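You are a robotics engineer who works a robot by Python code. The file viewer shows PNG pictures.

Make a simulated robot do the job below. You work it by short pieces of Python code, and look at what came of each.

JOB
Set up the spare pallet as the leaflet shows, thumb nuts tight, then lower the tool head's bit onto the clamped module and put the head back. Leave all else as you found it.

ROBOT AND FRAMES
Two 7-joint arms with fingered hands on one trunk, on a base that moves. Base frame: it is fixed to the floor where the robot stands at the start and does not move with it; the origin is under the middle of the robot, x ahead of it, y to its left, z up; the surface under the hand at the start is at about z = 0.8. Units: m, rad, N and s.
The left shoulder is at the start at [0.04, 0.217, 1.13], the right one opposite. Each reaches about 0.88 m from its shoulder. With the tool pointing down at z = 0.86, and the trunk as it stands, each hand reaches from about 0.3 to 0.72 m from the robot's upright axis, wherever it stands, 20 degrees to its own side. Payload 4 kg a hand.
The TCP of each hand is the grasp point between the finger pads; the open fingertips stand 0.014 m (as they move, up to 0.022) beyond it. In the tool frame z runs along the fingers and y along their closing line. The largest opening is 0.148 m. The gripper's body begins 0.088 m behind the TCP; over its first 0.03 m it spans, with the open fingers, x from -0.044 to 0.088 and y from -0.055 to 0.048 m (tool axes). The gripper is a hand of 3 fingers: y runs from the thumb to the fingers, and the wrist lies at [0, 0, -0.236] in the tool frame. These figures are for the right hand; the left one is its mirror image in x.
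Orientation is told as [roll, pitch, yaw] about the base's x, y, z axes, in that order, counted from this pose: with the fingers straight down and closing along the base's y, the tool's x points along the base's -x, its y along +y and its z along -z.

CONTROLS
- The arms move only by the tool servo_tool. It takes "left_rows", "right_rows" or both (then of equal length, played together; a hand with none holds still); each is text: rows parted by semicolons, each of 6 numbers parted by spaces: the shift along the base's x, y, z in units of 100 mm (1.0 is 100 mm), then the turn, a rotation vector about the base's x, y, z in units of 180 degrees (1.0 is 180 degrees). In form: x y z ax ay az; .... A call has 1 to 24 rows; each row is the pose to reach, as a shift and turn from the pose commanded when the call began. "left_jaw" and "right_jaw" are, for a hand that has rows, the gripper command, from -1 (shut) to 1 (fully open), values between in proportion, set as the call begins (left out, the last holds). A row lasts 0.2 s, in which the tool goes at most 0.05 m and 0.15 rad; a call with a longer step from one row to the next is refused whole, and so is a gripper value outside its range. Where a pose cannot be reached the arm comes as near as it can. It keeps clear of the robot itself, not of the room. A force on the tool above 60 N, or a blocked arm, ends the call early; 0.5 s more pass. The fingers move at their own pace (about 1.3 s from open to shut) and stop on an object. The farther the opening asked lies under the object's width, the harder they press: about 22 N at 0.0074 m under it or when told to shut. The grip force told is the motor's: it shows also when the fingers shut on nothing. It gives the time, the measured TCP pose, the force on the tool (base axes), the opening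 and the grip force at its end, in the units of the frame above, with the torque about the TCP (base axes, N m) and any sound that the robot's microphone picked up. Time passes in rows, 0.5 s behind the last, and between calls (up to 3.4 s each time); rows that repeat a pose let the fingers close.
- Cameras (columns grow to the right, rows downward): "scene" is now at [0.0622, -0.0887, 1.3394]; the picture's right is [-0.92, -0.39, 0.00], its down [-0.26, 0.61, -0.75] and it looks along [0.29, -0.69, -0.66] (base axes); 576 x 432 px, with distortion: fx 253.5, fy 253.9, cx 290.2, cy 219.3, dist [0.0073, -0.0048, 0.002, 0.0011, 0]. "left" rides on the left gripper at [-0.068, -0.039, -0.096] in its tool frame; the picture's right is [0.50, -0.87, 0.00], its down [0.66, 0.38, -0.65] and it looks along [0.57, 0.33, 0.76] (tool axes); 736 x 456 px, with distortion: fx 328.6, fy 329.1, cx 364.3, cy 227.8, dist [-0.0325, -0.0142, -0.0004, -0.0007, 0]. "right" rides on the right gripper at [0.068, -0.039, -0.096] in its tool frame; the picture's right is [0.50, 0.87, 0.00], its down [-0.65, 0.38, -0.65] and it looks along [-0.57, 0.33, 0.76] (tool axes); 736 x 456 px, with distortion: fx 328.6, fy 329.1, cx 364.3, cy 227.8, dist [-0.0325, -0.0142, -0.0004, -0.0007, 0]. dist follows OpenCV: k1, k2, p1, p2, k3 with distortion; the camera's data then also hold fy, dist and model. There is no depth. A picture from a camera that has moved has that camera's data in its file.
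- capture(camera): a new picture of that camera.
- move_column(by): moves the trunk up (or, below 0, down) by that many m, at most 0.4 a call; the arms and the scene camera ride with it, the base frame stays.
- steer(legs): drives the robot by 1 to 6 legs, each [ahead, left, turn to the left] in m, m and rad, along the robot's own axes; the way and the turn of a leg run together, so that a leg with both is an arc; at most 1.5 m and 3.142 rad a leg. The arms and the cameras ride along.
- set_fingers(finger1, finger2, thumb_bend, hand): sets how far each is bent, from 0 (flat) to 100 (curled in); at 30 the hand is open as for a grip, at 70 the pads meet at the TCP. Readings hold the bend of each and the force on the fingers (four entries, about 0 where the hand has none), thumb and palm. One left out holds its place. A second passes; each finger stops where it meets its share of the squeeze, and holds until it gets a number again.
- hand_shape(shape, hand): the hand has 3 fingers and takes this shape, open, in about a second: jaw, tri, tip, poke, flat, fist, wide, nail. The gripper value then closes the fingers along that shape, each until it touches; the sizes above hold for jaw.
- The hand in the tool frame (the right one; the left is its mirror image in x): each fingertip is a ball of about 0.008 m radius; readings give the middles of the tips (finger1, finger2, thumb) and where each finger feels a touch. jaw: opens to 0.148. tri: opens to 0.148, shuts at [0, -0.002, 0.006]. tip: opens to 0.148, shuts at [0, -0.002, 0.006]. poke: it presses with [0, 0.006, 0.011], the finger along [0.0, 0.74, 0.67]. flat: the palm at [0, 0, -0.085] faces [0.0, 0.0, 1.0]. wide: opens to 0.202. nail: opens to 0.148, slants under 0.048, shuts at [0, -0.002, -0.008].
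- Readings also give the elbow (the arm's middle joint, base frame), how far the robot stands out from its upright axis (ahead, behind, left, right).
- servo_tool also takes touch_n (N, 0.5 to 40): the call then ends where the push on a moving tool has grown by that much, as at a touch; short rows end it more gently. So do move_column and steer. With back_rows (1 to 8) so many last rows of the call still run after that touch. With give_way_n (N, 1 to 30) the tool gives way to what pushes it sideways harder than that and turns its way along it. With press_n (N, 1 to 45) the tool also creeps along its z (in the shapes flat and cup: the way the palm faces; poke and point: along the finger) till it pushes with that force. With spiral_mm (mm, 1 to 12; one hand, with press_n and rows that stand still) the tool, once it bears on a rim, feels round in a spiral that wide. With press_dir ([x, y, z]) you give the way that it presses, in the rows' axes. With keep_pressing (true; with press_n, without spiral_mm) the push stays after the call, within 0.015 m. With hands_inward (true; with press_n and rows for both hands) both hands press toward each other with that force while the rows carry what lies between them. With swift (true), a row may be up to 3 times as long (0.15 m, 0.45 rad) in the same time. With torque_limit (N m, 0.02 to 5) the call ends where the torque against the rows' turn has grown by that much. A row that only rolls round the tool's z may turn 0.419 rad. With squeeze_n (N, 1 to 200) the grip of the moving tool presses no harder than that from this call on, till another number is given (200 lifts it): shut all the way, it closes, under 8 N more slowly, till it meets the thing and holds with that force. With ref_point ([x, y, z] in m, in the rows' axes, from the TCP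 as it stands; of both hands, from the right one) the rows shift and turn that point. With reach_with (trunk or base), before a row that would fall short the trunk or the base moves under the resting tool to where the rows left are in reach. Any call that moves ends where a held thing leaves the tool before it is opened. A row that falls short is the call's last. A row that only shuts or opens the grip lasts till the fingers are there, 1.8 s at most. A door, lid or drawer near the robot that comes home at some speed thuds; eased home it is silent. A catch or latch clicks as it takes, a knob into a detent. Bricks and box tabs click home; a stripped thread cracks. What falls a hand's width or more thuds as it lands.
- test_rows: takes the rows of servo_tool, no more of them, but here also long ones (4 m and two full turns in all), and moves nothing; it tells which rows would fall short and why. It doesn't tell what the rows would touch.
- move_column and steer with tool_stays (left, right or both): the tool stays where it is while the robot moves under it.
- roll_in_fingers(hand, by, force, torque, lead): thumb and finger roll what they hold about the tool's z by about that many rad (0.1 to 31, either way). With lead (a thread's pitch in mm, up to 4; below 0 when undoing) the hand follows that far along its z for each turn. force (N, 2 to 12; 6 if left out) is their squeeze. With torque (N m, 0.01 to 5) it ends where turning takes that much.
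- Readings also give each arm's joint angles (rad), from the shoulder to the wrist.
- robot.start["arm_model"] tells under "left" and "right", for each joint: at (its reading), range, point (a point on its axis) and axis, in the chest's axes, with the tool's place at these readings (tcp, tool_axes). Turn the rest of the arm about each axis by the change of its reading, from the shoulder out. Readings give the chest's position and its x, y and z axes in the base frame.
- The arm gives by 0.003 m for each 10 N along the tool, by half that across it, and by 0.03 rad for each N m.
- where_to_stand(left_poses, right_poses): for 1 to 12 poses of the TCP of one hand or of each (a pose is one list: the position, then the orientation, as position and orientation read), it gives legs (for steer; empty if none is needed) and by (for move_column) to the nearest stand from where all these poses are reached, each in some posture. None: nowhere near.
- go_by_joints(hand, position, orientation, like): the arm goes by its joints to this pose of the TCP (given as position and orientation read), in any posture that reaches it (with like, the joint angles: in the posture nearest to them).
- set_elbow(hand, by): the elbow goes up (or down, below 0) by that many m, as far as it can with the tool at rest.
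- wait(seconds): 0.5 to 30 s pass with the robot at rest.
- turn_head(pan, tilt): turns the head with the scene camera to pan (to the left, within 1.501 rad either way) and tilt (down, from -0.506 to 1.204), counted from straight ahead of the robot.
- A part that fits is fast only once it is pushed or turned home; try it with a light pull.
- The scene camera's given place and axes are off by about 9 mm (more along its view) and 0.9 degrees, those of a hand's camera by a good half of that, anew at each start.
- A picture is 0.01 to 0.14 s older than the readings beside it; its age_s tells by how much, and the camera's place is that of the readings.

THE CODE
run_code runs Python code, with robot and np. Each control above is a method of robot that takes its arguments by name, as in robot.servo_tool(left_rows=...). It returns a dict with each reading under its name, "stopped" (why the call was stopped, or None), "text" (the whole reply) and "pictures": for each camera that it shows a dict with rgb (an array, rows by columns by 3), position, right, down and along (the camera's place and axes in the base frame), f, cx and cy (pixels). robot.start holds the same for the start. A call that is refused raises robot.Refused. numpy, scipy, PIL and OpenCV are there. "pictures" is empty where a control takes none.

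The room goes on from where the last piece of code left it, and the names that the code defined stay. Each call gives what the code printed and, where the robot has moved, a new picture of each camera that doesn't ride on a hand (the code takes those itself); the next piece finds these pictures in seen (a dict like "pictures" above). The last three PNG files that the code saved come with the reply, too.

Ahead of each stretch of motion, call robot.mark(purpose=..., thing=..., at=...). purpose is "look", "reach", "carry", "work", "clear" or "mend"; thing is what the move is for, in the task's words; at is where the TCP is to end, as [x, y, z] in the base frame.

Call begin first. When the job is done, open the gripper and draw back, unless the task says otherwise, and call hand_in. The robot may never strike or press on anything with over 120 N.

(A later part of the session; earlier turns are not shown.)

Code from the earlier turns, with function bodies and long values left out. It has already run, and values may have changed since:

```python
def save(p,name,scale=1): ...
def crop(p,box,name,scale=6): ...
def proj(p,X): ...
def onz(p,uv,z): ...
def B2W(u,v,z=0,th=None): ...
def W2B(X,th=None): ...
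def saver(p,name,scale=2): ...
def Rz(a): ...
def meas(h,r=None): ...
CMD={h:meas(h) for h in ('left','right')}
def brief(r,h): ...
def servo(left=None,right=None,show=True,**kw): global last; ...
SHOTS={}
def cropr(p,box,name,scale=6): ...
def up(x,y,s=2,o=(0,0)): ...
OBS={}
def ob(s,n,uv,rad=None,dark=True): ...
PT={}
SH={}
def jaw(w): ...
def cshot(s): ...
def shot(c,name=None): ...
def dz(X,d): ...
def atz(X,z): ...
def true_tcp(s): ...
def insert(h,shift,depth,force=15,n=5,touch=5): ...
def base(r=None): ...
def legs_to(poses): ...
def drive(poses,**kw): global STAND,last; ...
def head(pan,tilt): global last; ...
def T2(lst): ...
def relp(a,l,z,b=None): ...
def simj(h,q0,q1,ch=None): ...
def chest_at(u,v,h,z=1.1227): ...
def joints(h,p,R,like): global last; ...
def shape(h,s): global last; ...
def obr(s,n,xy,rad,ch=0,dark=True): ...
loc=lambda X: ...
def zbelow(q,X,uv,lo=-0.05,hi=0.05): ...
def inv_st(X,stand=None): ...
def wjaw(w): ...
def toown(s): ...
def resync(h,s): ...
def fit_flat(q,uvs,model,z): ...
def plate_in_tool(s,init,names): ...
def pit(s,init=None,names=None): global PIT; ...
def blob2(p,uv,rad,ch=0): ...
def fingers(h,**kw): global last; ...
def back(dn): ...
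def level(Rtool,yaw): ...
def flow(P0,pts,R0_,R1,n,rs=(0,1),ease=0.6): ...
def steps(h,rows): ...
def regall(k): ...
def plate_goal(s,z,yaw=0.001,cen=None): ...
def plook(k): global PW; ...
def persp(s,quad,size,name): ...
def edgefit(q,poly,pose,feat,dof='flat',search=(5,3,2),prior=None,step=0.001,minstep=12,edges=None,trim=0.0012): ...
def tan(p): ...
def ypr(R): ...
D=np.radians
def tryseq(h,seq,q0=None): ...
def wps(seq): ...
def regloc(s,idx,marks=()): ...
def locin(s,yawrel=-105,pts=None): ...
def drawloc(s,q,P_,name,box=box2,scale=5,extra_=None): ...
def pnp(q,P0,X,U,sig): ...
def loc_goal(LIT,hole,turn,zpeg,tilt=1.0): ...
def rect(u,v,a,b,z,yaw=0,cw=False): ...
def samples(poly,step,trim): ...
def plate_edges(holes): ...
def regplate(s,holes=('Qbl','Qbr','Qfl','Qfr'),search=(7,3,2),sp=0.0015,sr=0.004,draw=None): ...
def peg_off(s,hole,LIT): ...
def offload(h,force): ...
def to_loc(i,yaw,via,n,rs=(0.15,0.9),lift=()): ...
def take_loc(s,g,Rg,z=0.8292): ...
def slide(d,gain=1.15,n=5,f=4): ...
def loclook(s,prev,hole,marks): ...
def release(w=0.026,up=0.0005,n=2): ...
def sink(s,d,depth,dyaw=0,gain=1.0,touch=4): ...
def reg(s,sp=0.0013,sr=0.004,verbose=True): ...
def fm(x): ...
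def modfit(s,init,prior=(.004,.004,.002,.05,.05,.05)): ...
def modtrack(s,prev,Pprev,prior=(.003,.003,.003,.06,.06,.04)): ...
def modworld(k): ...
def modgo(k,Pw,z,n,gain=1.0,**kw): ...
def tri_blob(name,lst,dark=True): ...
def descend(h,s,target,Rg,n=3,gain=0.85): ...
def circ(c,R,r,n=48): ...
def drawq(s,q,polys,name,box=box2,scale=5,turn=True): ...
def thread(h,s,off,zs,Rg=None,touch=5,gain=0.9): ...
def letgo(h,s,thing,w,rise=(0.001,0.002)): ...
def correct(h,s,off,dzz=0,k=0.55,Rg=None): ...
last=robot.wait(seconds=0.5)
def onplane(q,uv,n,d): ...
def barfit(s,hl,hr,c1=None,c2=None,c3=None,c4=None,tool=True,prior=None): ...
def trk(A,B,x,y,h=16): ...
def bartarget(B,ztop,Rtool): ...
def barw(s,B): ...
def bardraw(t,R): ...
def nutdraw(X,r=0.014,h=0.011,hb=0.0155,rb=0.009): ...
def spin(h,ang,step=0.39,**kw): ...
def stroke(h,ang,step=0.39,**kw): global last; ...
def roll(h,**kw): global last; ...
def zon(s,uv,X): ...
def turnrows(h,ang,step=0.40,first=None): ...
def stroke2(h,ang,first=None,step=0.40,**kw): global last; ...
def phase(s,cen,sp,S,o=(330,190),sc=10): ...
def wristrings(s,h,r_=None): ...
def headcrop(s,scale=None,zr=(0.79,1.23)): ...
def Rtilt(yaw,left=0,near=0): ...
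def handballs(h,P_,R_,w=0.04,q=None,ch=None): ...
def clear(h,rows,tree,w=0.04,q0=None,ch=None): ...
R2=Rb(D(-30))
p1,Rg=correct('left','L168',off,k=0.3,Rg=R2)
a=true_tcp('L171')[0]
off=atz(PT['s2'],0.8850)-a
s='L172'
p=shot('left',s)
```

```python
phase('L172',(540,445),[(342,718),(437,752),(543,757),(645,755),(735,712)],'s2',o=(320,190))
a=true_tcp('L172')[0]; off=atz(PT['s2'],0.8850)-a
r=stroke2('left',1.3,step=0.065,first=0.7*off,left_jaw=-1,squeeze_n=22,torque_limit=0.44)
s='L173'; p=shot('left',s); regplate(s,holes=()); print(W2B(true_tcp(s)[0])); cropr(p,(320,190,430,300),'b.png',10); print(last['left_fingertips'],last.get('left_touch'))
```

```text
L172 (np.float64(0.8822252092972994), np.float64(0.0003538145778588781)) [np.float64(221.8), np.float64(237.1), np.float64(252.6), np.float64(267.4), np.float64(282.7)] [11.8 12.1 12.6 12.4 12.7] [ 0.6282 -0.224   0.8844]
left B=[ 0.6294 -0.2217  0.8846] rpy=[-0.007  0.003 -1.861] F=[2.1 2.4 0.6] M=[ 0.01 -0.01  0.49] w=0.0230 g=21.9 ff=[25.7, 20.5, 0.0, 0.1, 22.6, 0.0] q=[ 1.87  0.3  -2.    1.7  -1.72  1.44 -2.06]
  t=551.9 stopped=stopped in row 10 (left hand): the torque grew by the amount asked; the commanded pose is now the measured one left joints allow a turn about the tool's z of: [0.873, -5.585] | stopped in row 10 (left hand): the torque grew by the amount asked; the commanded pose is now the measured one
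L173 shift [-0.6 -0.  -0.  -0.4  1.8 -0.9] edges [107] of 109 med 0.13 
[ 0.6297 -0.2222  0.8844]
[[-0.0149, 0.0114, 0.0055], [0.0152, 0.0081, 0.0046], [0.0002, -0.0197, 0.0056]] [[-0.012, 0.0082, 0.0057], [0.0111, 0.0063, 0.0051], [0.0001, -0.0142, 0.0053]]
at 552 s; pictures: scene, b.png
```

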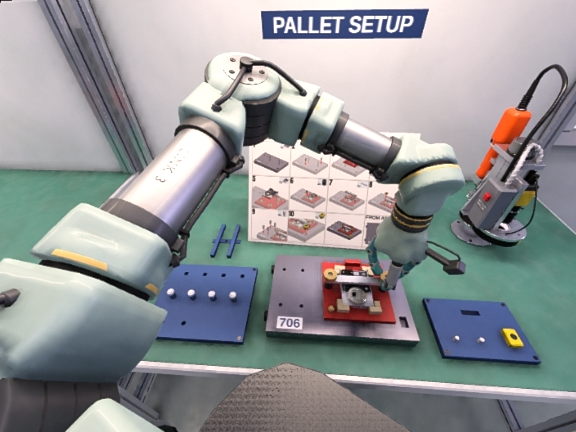

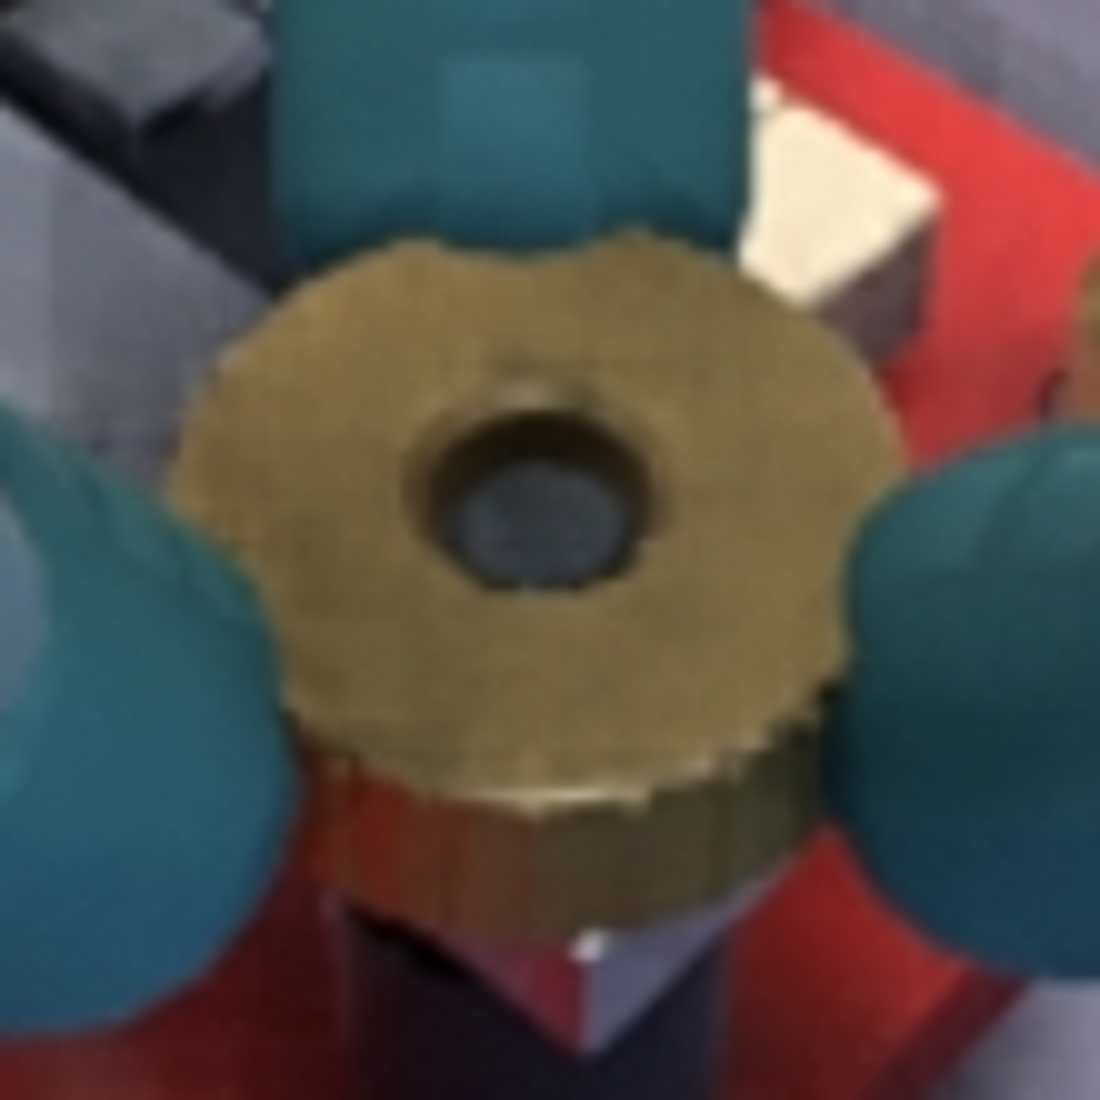

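```python
phase('L173',(538,487),[(340,765),(435,795),(537,808),(638,798),(730,768)],'s2',o=(320,190))
resync('left','L173'); c,Rr=CMD['left']
robot.mark(purpose='clear',thing='thumb nut',at=list(map(float,dz(c,0.04))))
r=servo(left=[(c+B2W(-0.0005,-0.0005,0),Rr)],left_jaw=jaw(0.036))
for s,nm in [('S153','a.png'),('R142','b.png'),('L157','c.png')]:
    bx_=headcrop(s); sc=int(min(1400/(bx_[3]-bx_[1]),1400/(bx_[2]-bx_[0]))); print(s,bx_,sc,W2B(cshot(s)['position']))
    if s[0]=='S': crop(SHOTS[s],bx_,nm,sc)
    else:
        bb=(735-bx_[2],max(0,455-bx_[3]),735-bx_[0],455-bx_[1]); print(bb); cropr(SHOTS[s],bb,nm,sc)
```

```text
L173 (np.float64(0.8825945048450852), np.float64(0.000531596154026165)) [np.float64(192.5), np.float64(207.5), np.float64(222.7), np.float64(237.5), np.float64(252.1)] [12.5 12.5 12.7 12.5 12.1] [ 0.6297 -0.2222  0.8844]
left B=[ 0.6288 -0.2227  0.8846] rpy=[-0.009  0.002 -1.875] F=[-0.7  0.1  0.8] M=[-0.01 -0.02 -0.01] w=0.0362 g=0.1 ff=[0.0, 0.0, 0.0, 0.0, 0.1, 0.0] q=[ 1.87  0.3  -2.    1.7  -1.72  1.43 -2.08]
  t=553.1 stopped=None left joints allow a turn about the tool's z of: [0.873, -5.585]
S153 (np.int64(422), np.int64(47), np.int64(576), np.int64(274)) 6 [ 0.3019 -0.0498  1.317 ]
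R142 (np.int64(175), np.int64(312), np.int64(409), np.int64(421)) 5 [ 0.5754 -0.1743  0.984 ]
(np.int64(326), np.int64(34), np.int64(560), np.int64(143))
L157 (np.int64(171), np.int64(324), np.int64(367), np.int64(409)) 7 [ 0.5726 -0.0472  0.9948]
(np.int64(368), np.int64(46), np.int64(564), np.int64(131))
at 553 s; pictures: scene, a.png, b.png, c.png
```

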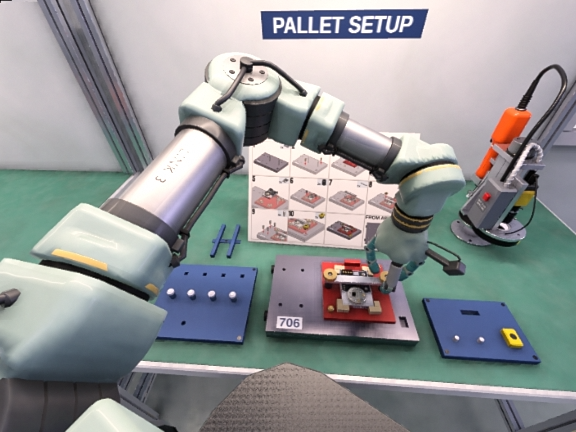

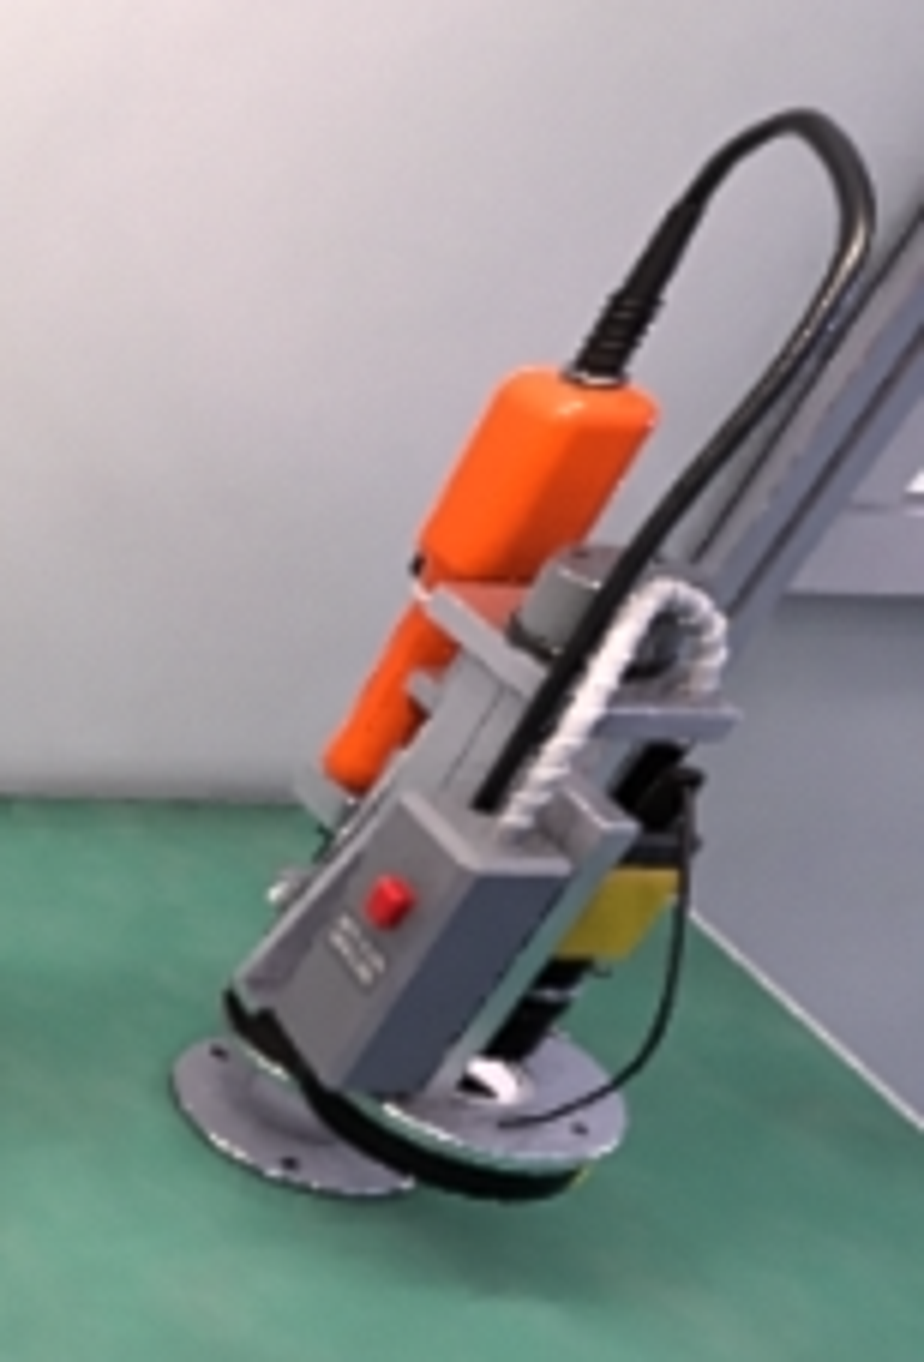

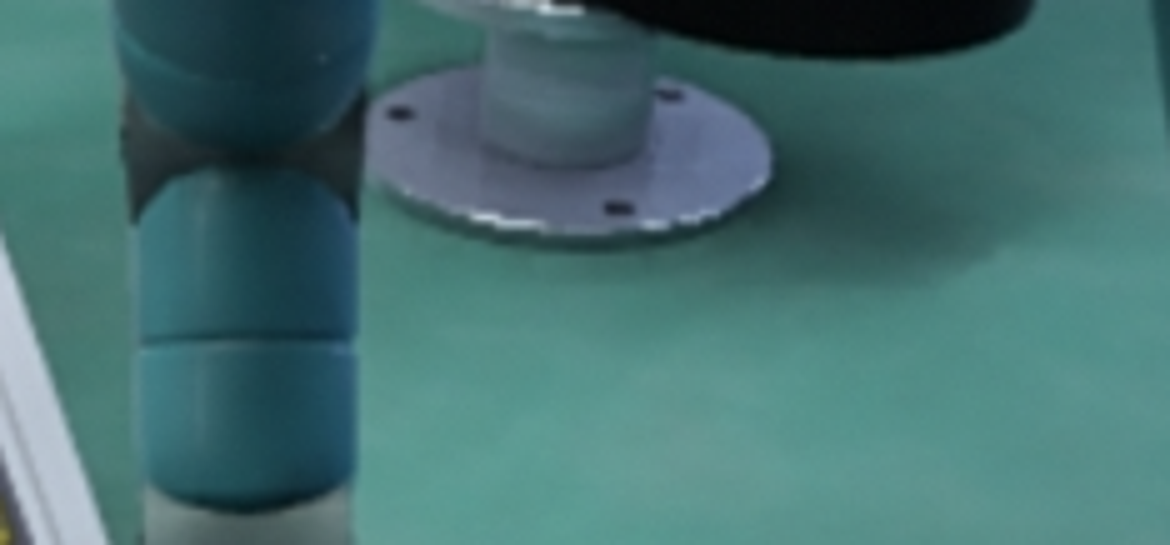

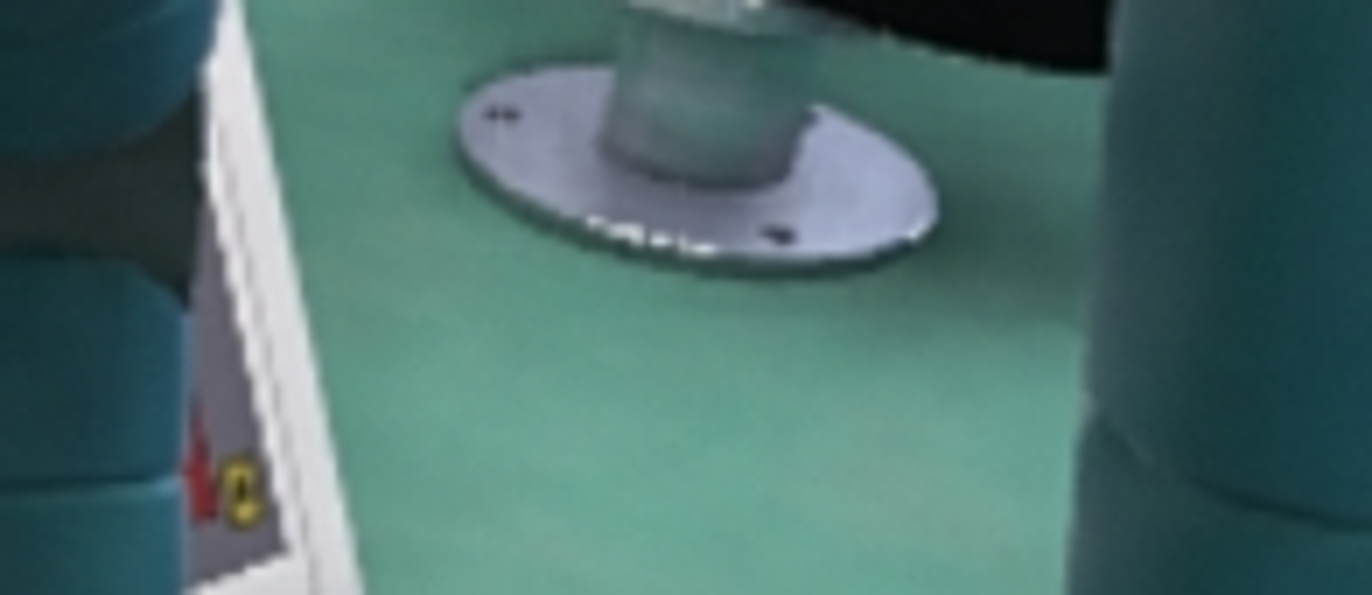

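```python
s='S153'
for n,xy in {'LfL':(287,665),'LfR':(479,677),'LbR':(509,539),'A':(569,539),'B':(605,541),'C':(562,609),'D':(603,612),'RfL':(895,706),'RbL':(855,601),'RbR':(1005,609),'RfR':(1071,716)}.items():
    ob(s,n,up(*xy),3,dark=n not in('LfL','LfR','RfL')); 
    if np.linalg.norm(OBS[(s,n)]-up(*xy))>1.2: OBS[(s,n)]=up(*xy)
OBS[(s,'Tk2')]=up(290,1163,6,(422,47)); OBS[(s,'Tk3')]=up(220,1052,6,(422,47))
reg(s,sp=0.003)
CO={'S6':(6,(293,44)),'S25':(7,(112,83)),'S26':(6,(184,48)),'S153':(6,(422,47))}
KP={'exit':{'S6':(246,335),'S25':(822,372),'S26':(695,388),'S153':(597,377)},
'flange':{'S25':(637,525),'S26':(497,520),'S6':(300,492),'S153':(622,572)},
'pFR':{'S6':(395,592),'S25':(583,657),'S26':(425,650),'S153':(737,710)},
'pFL':{'S25':(510,622),'S26':(380,602)},'pBR':{'S25':(806,572),'S26':(642,575)},'pBL':{'S6':(188,518),'S153':(420,590)},
'bit':{'S25':(913,978),'S26':(686,955)},'pin2':{'S25':(866,955),'S26':(648,935)},
'hosetop':{'S6':(322,502),'S25':(520,530),'S26':(408,512),'S153':(672,588)},'hosein':{'S6':(367,585),'S25':(583,635),'S26':(435,625),'S153':(708,690)},
'apex':{'S6':(298,103),'S25':(705,122),'S26':(620,130),'S153':(800,118)},'cabin':{'S6':(253,705),'S25':(520,695),'S26':(378,668),'S153':(485,805)},
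'ring':{'S6':(340,920),'S25':(642,1012),'S26':(444,965),'S153':(490,1075)},'button':{'S6':(208,800),'S153':(390,900)}}
HP={}
for k,o in KP.items():
    X,e=T2([(s,up(*xy,*CO[s])) for s,xy in o.items()]); HP[k]=X; print(k,np.round(W2B(X),4),np.round(np.abs(e).max(),1))
zp=HP['pFR'][2]
for k in ('pFL','pBR','pBL'): print(k,[np.round(W2B(onz(cshot(s),up(*xy,*CO[s]),zp)),4) for s,xy in KP[k].items()])
```

```text
S153 shift [ 0.5 -0.4  0.4  0.5  2.   0.2] res {'LfL': [0.3, -0.0], 'LfR': [-0.2, 0.0], 'LbR': [-0.3, -0.1], 'A': [0.0, -0.1], 'B': [-0.0, 0.0], 'C': [-0.2, 0.2], 'D': [-0.1, -0.1], 'RfL': [0.0, -1.2], 'RbL': [0.5, 0.1], 'RbR': [0.4, 0.2], 'RfR': [-0.1, -0.1], 'Tk2': [0.2, 0.4], 'Tk3': [-0.7, 0.0]}
exit [ 0.9425 -0.5361  1.1156] 0.3
flange [ 0.8585 -0.5208  1.0753] 1.1
pFR [ 0.8113 -0.5463  1.0455] 1.1
pFL [ 0.8099 -0.5027  1.0466] 0.2
pBR [ 0.9498 -0.4885  1.0164] 0.3
pBL [ 0.9483 -0.5176  1.0291] 1.1
bit [ 0.9562 -0.5175  0.8064] 0.2
pin2 [ 0.9127 -0.5455  0.857 ] 0.2
hosetop [ 0.8222 -0.51    1.0843] 1.2
hosein [ 0.8187 -0.5375  1.0489] 0.6
apex [ 0.912  -0.5314  1.2094] 0.8
cabin [ 0.8131 -0.4835  1.0063] 0.8
ring [ 0.8022 -0.5412  0.8839] 0.6
button [ 0.7996 -0.46    0.9701] 0.1
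pFL [array([ 0.8107, -0.4997,  1.0455]), array([ 0.8111, -0.501 ,  1.0455])]
pBR [array([ 0.9123, -0.5474,  1.0455]), array([ 0.9141, -0.5409,  1.0455])]
pBL [array([ 0.9183, -0.5013,  1.0455]), array([ 0.9054, -0.4873,  1.0455])]
at 553 s; pictures: none, as the robot has not moved
```

```python
cropr(SHOTS['L157'],(415,0,545,95),'a.png',10); cropr(SHOTS['R142'],(395,0,555,95),'b.png',9); cropr(SHOTS['R118'],(270,0,440,105),'c.png',8)
cands=[]
for s in SHOTS:
    if s[0] in 'LR':
        q=cshot(s); uv=proj(q,PT['bit'])[0]
        if 5<uv[0]<730 and 5<uv[1]<450: cands.append((s,int(np.linalg.norm(q['position']-PT['bit'])*100),(np.array([735,455])-uv).round().astype(int).tolist()))
print(cands)
```

```text
[('R6', 52, [518, 72]), ('L7', 53, [609, 274]), ('L8', 69, [693, 196]), ('L9', 92, [580, 11]), ('L24', 83, [376, 16]), ('R25', 84, [241, 5]), ('L25', 55, [100, 130]), ('R26', 41, [362, 152]), ('R27', 18, [149, 254]), ('R28', 17, [103, 218]), ('R29', 15, [75, 183]), ('R30', 16, [78, 196]), ('R31', 16, [98, 212]), ('R32', 16, [98, 212]), ('R33', 16, [98, 212]), ('R34', 34, [345, 31]), ('R35', 34, [346, 31]), ('R38', 45, [527, 61]), ('R39', 43, [567, 9]), ('L50', 50, [39, 135]), ('L75', 50, [60, 70]), ('L76', 50, [55, 64]), ('L77', 50, [52, 63]), ('L78', 50, [50, 58]), ('L79', 50, [49, 60]), ('L80', 50, [51, 61]), ('L81', 50, [52, 59]), ('L82', 50, [53, 68]), ('L83', 50, [52, 68]), ('R109', 59, [310, 35]), ('R110', 58, [304, 14]), ('R111', 58, [303, 11]), ('R112', 58, [303, 10]), ('R113', 58, [301, 7]), ('R116', 46, [122, 48]), ('R117', 46, [121, 33]), ('R118', 54, [293, 51]), ('R119', 53, [284, 8]), ('R120', 49, [150, 33]), ('R121', 63, [334, 21]), ('R122', 63, [336, 22]), ('R130', 43, [158, 47]), ('R131', 43, [154, 37]), ('R132', 42, [143, 7]), ('R134', 43, [146, 16]),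 ('R135', 43, [147, 16]), ('R136', 57, [321, 29]), ('R137', 57, [321, 18]), ('R138', 57, [320, 9]), ('R139', 35, [263, 22]), ('R142', 54, [399, 29]), ('R143', 53, [400, 19]), ('R144', 53, [399, 19]), ('R145', 51, [692, 77]), ('R146', 51, [693, 73]), ('R147', 51, [691, 73]), ('R150', 53, [519, 23]), ('R151', 53, [521, 23]), ('L153', 70, [230, 23]), ('L157', 63, [431, 40]), ('L158', 63, [433, 30]), ('L159', 62, [533, 22])]
at 553 s; pictures: a.png, b.png, c.png
```

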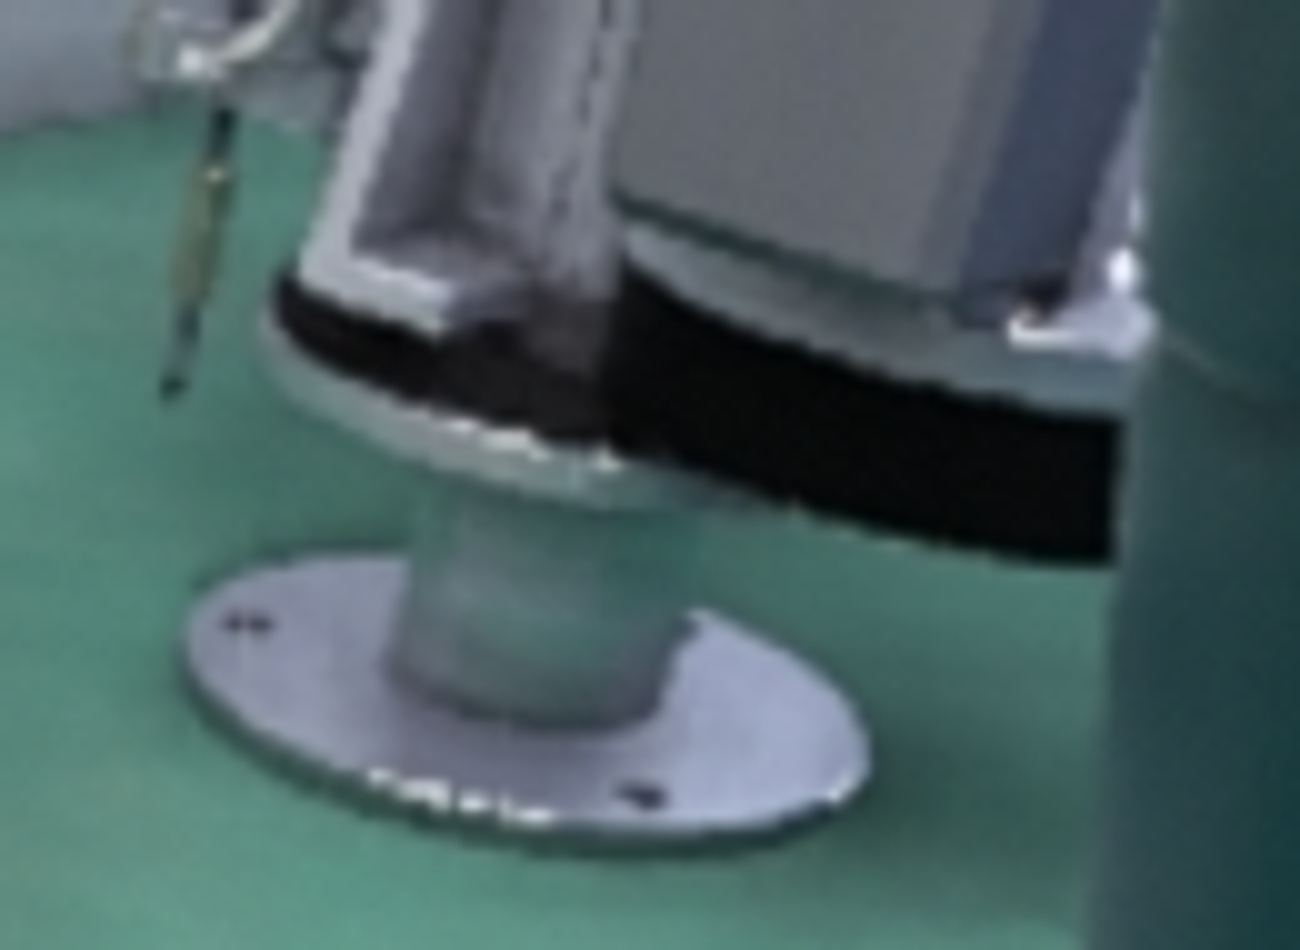

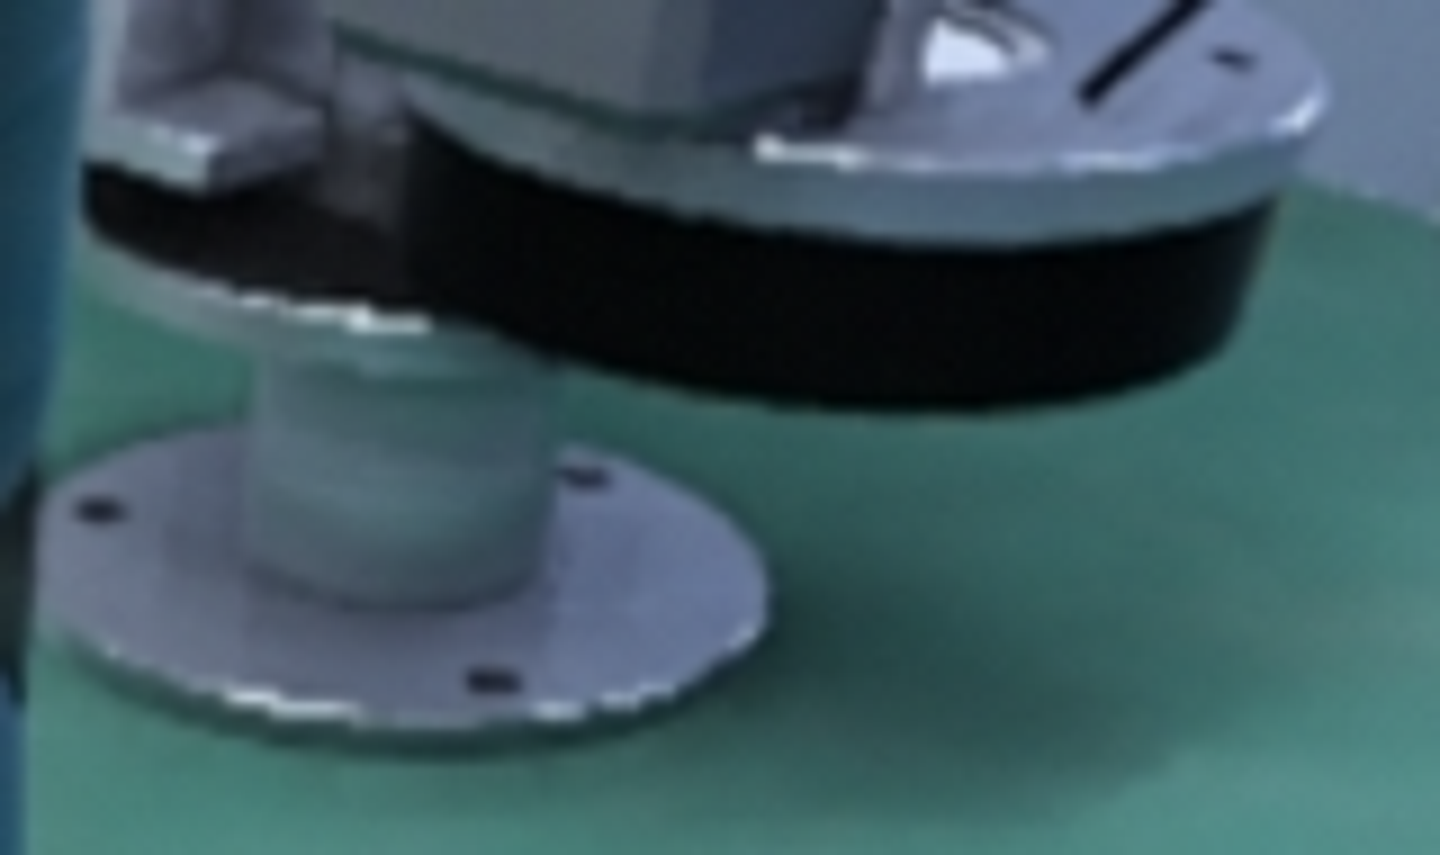

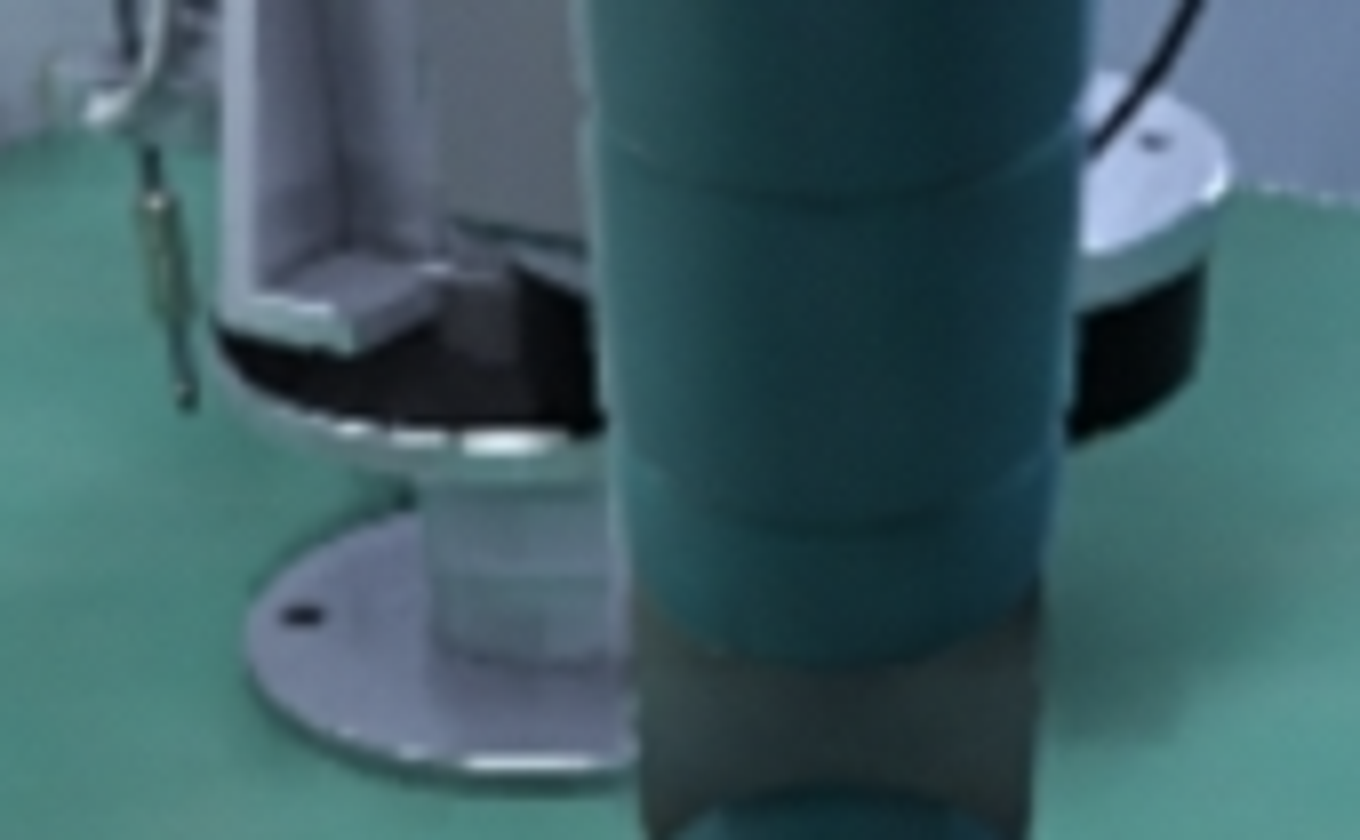

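```python
saver(SHOTS['R27'],'a.png',2); saver(SHOTS['R26'],'b.png',2); saver(SHOTS['L7'],'c.png',2)
```

```text
at 553 s; pictures: a.png, b.png, c.png
```

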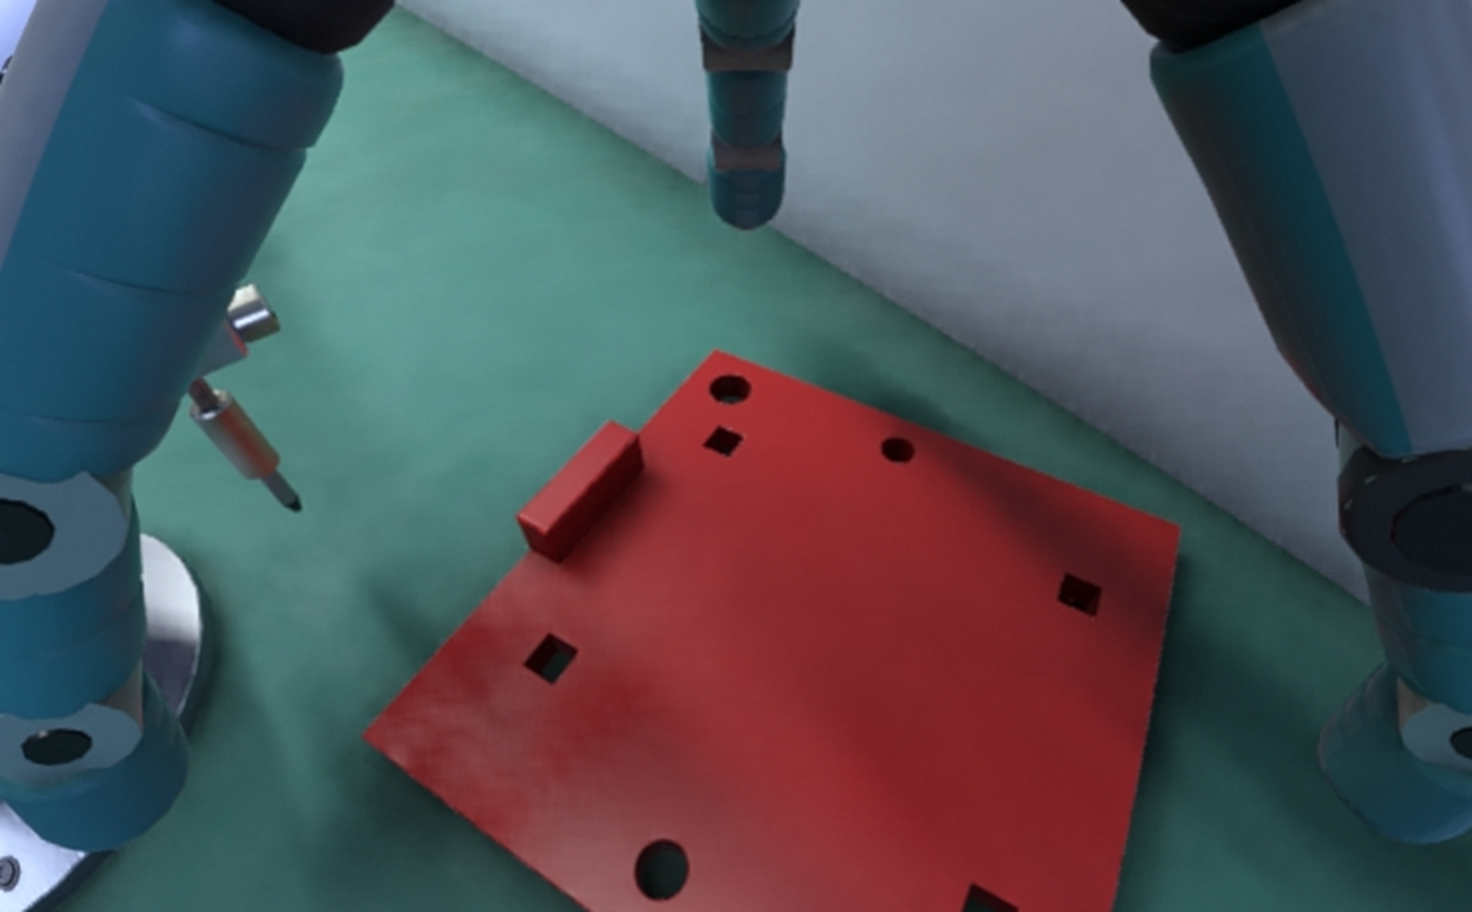

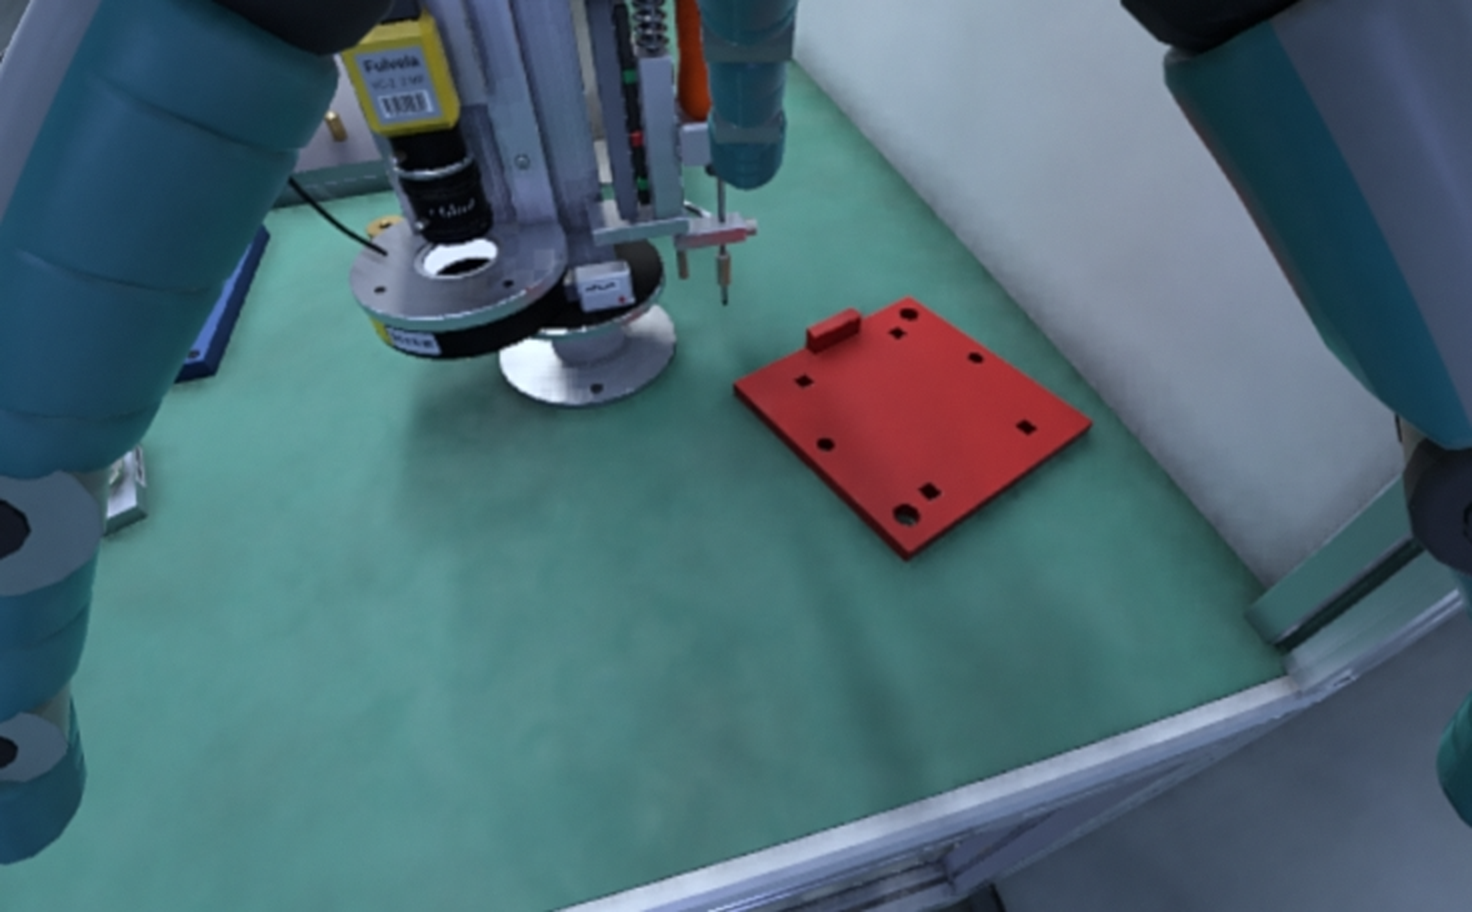

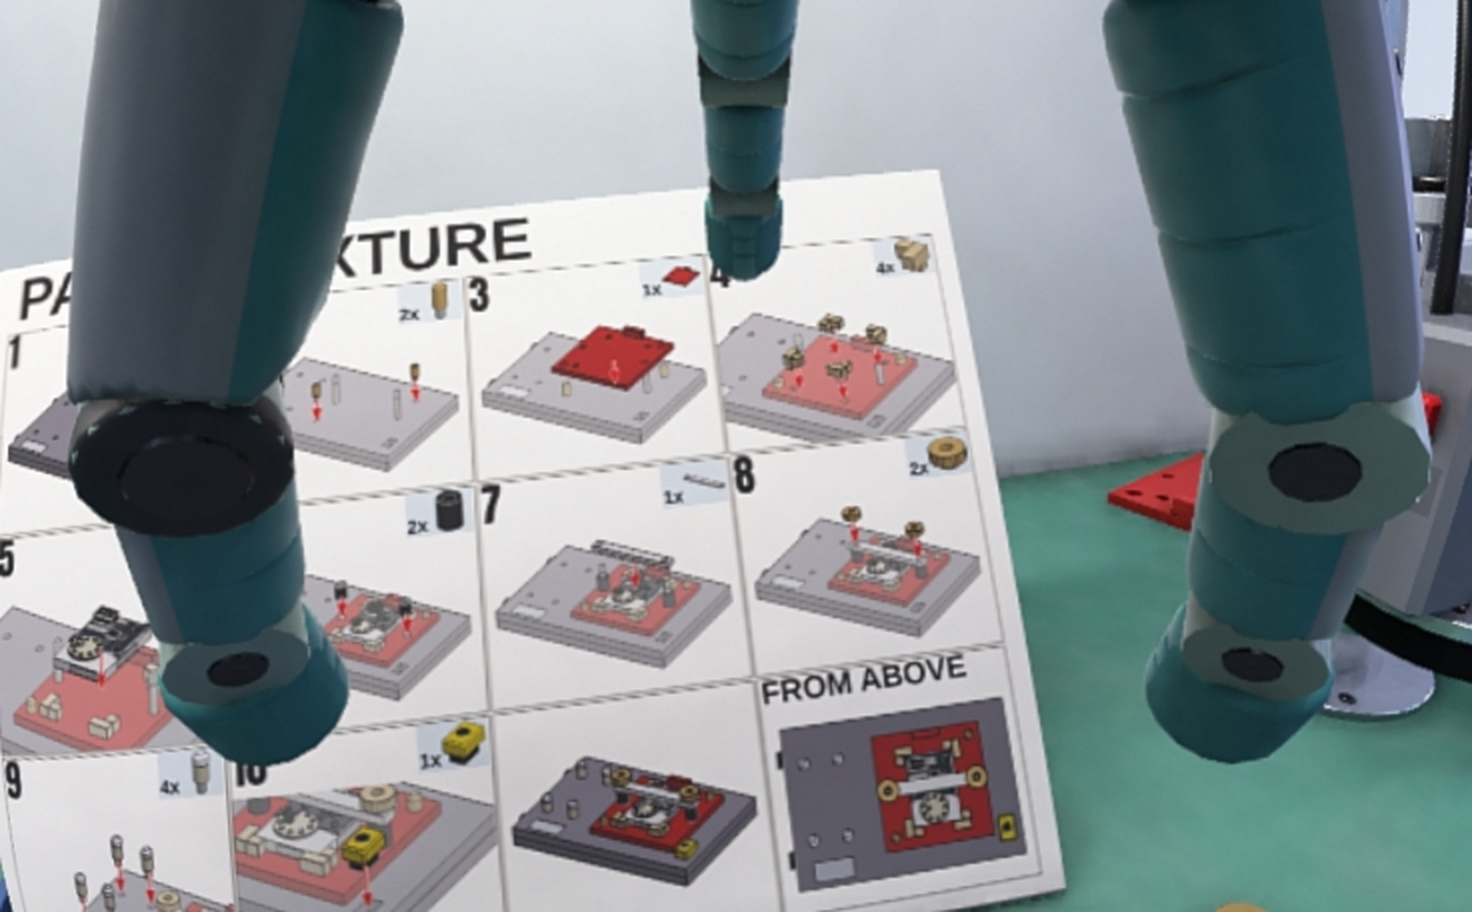

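```python
c,Rr=CMD['left']
rows=flow(c,[dz(c,0.022),c+B2W(0,0.02,0.04)],Rr,D(38),5,rs=(0,1),ease=0.2)
print(steps('left',rows))
r=servo(left=rows)
L,tr=legs_to([(0.172,-0.29,D(15))]); print(L,tr[:,0].max())
# where the hands pass during the drive
b0=base()
for h in ('left','right'):
    rel=Rz(-b0[2])[:2,:2]@(W2B(meas(h)[0])[:2]-b0[:2]); print(h,[np.round(t[:2]+Rz(t[2])[:2,:2]@rel,3).tolist() for t in tr[::5]])
```

```text
(np.float64(0.010834123125236537), np.float64(0.13901198426284447))
left B=[ 0.6286 -0.2029  0.924 ] rpy=[-0.009  0.007 -1.211] F=[-0.3 -0.8  0.2] M=[ 0.03 -0.02  0.01] w=0.0365 g=0.0 ff=[0.0, 0.0, 0.0, 0.1, 0.1, 0.0] q=[ 1.94  0.36 -1.96  1.76 -1.7   1.51 -1.45]
  t=554.6 stopped=None left joints allow a turn about the tool's z of: [1.396, -4.538]
[[0.025843602057345733, -0.253493529179352, 0.7547993877991495]] 0.1754835037260689
left [[0.629, -0.203], [0.632, -0.176], [0.631, -0.149], [0.624, -0.122], [0.613, -0.097]]
right [[0.337, -0.432], [0.388, -0.456], [0.444, -0.469], [0.501, -0.472], [0.557, -0.464]]
at 555 s; pictures: scene
```

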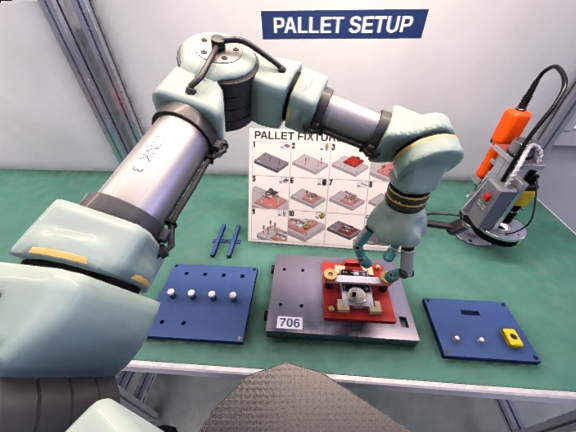

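```python
robot.mark(purpose='reach',thing='support pin',at=list(map(float,B2W(0.60,0.094,0.84))))
r=drive([(0.172,-0.29,D(15))])
head(-0.2,0.7)
p=shot('left','L174'); saver(p,'a.png',2); p=shot('scene','S174'); save(p,'b.png',2); p=shot('right','R174'); saver(p,'c.png',2)
print(brief(last,'left')); print(brief(last,'right'))
```

```text
base [ 0.1772 -0.2754  0.292 ] None  t 557.5 [0.546, 0.276, 0.388, 0.596]
left B=[ 0.6134 -0.0746  0.9244] rpy=[-0.009  0.004 -0.433] F=[-1.2 -0.7 -0.4] M=[ 0.02 -0.   -0.04] w=0.0365 g=0.0 ff=[0.1, 0.0, 0.1, 0.0, 0.0, 0.0] q=[ 1.94  0.36 -1.96  1.76 -1.7   1.51 -1.46]
right B=[ 0.5659 -0.4439  0.9045] rpy=[ 0.01  -0.001  1.595] F=[1.  0.2 0.1] M=[-0.03  0.01 -0.01] w=0.0384 g=0.0 ff=[0.1, 0.0, 0.1, 0.0, 0.1, 0.0] q=[ 1.62  1.11 -1.54  2.44 -2.13  1.96  0.95]
at 559 s; pictures: scene, a.png, b.png, c.png
```

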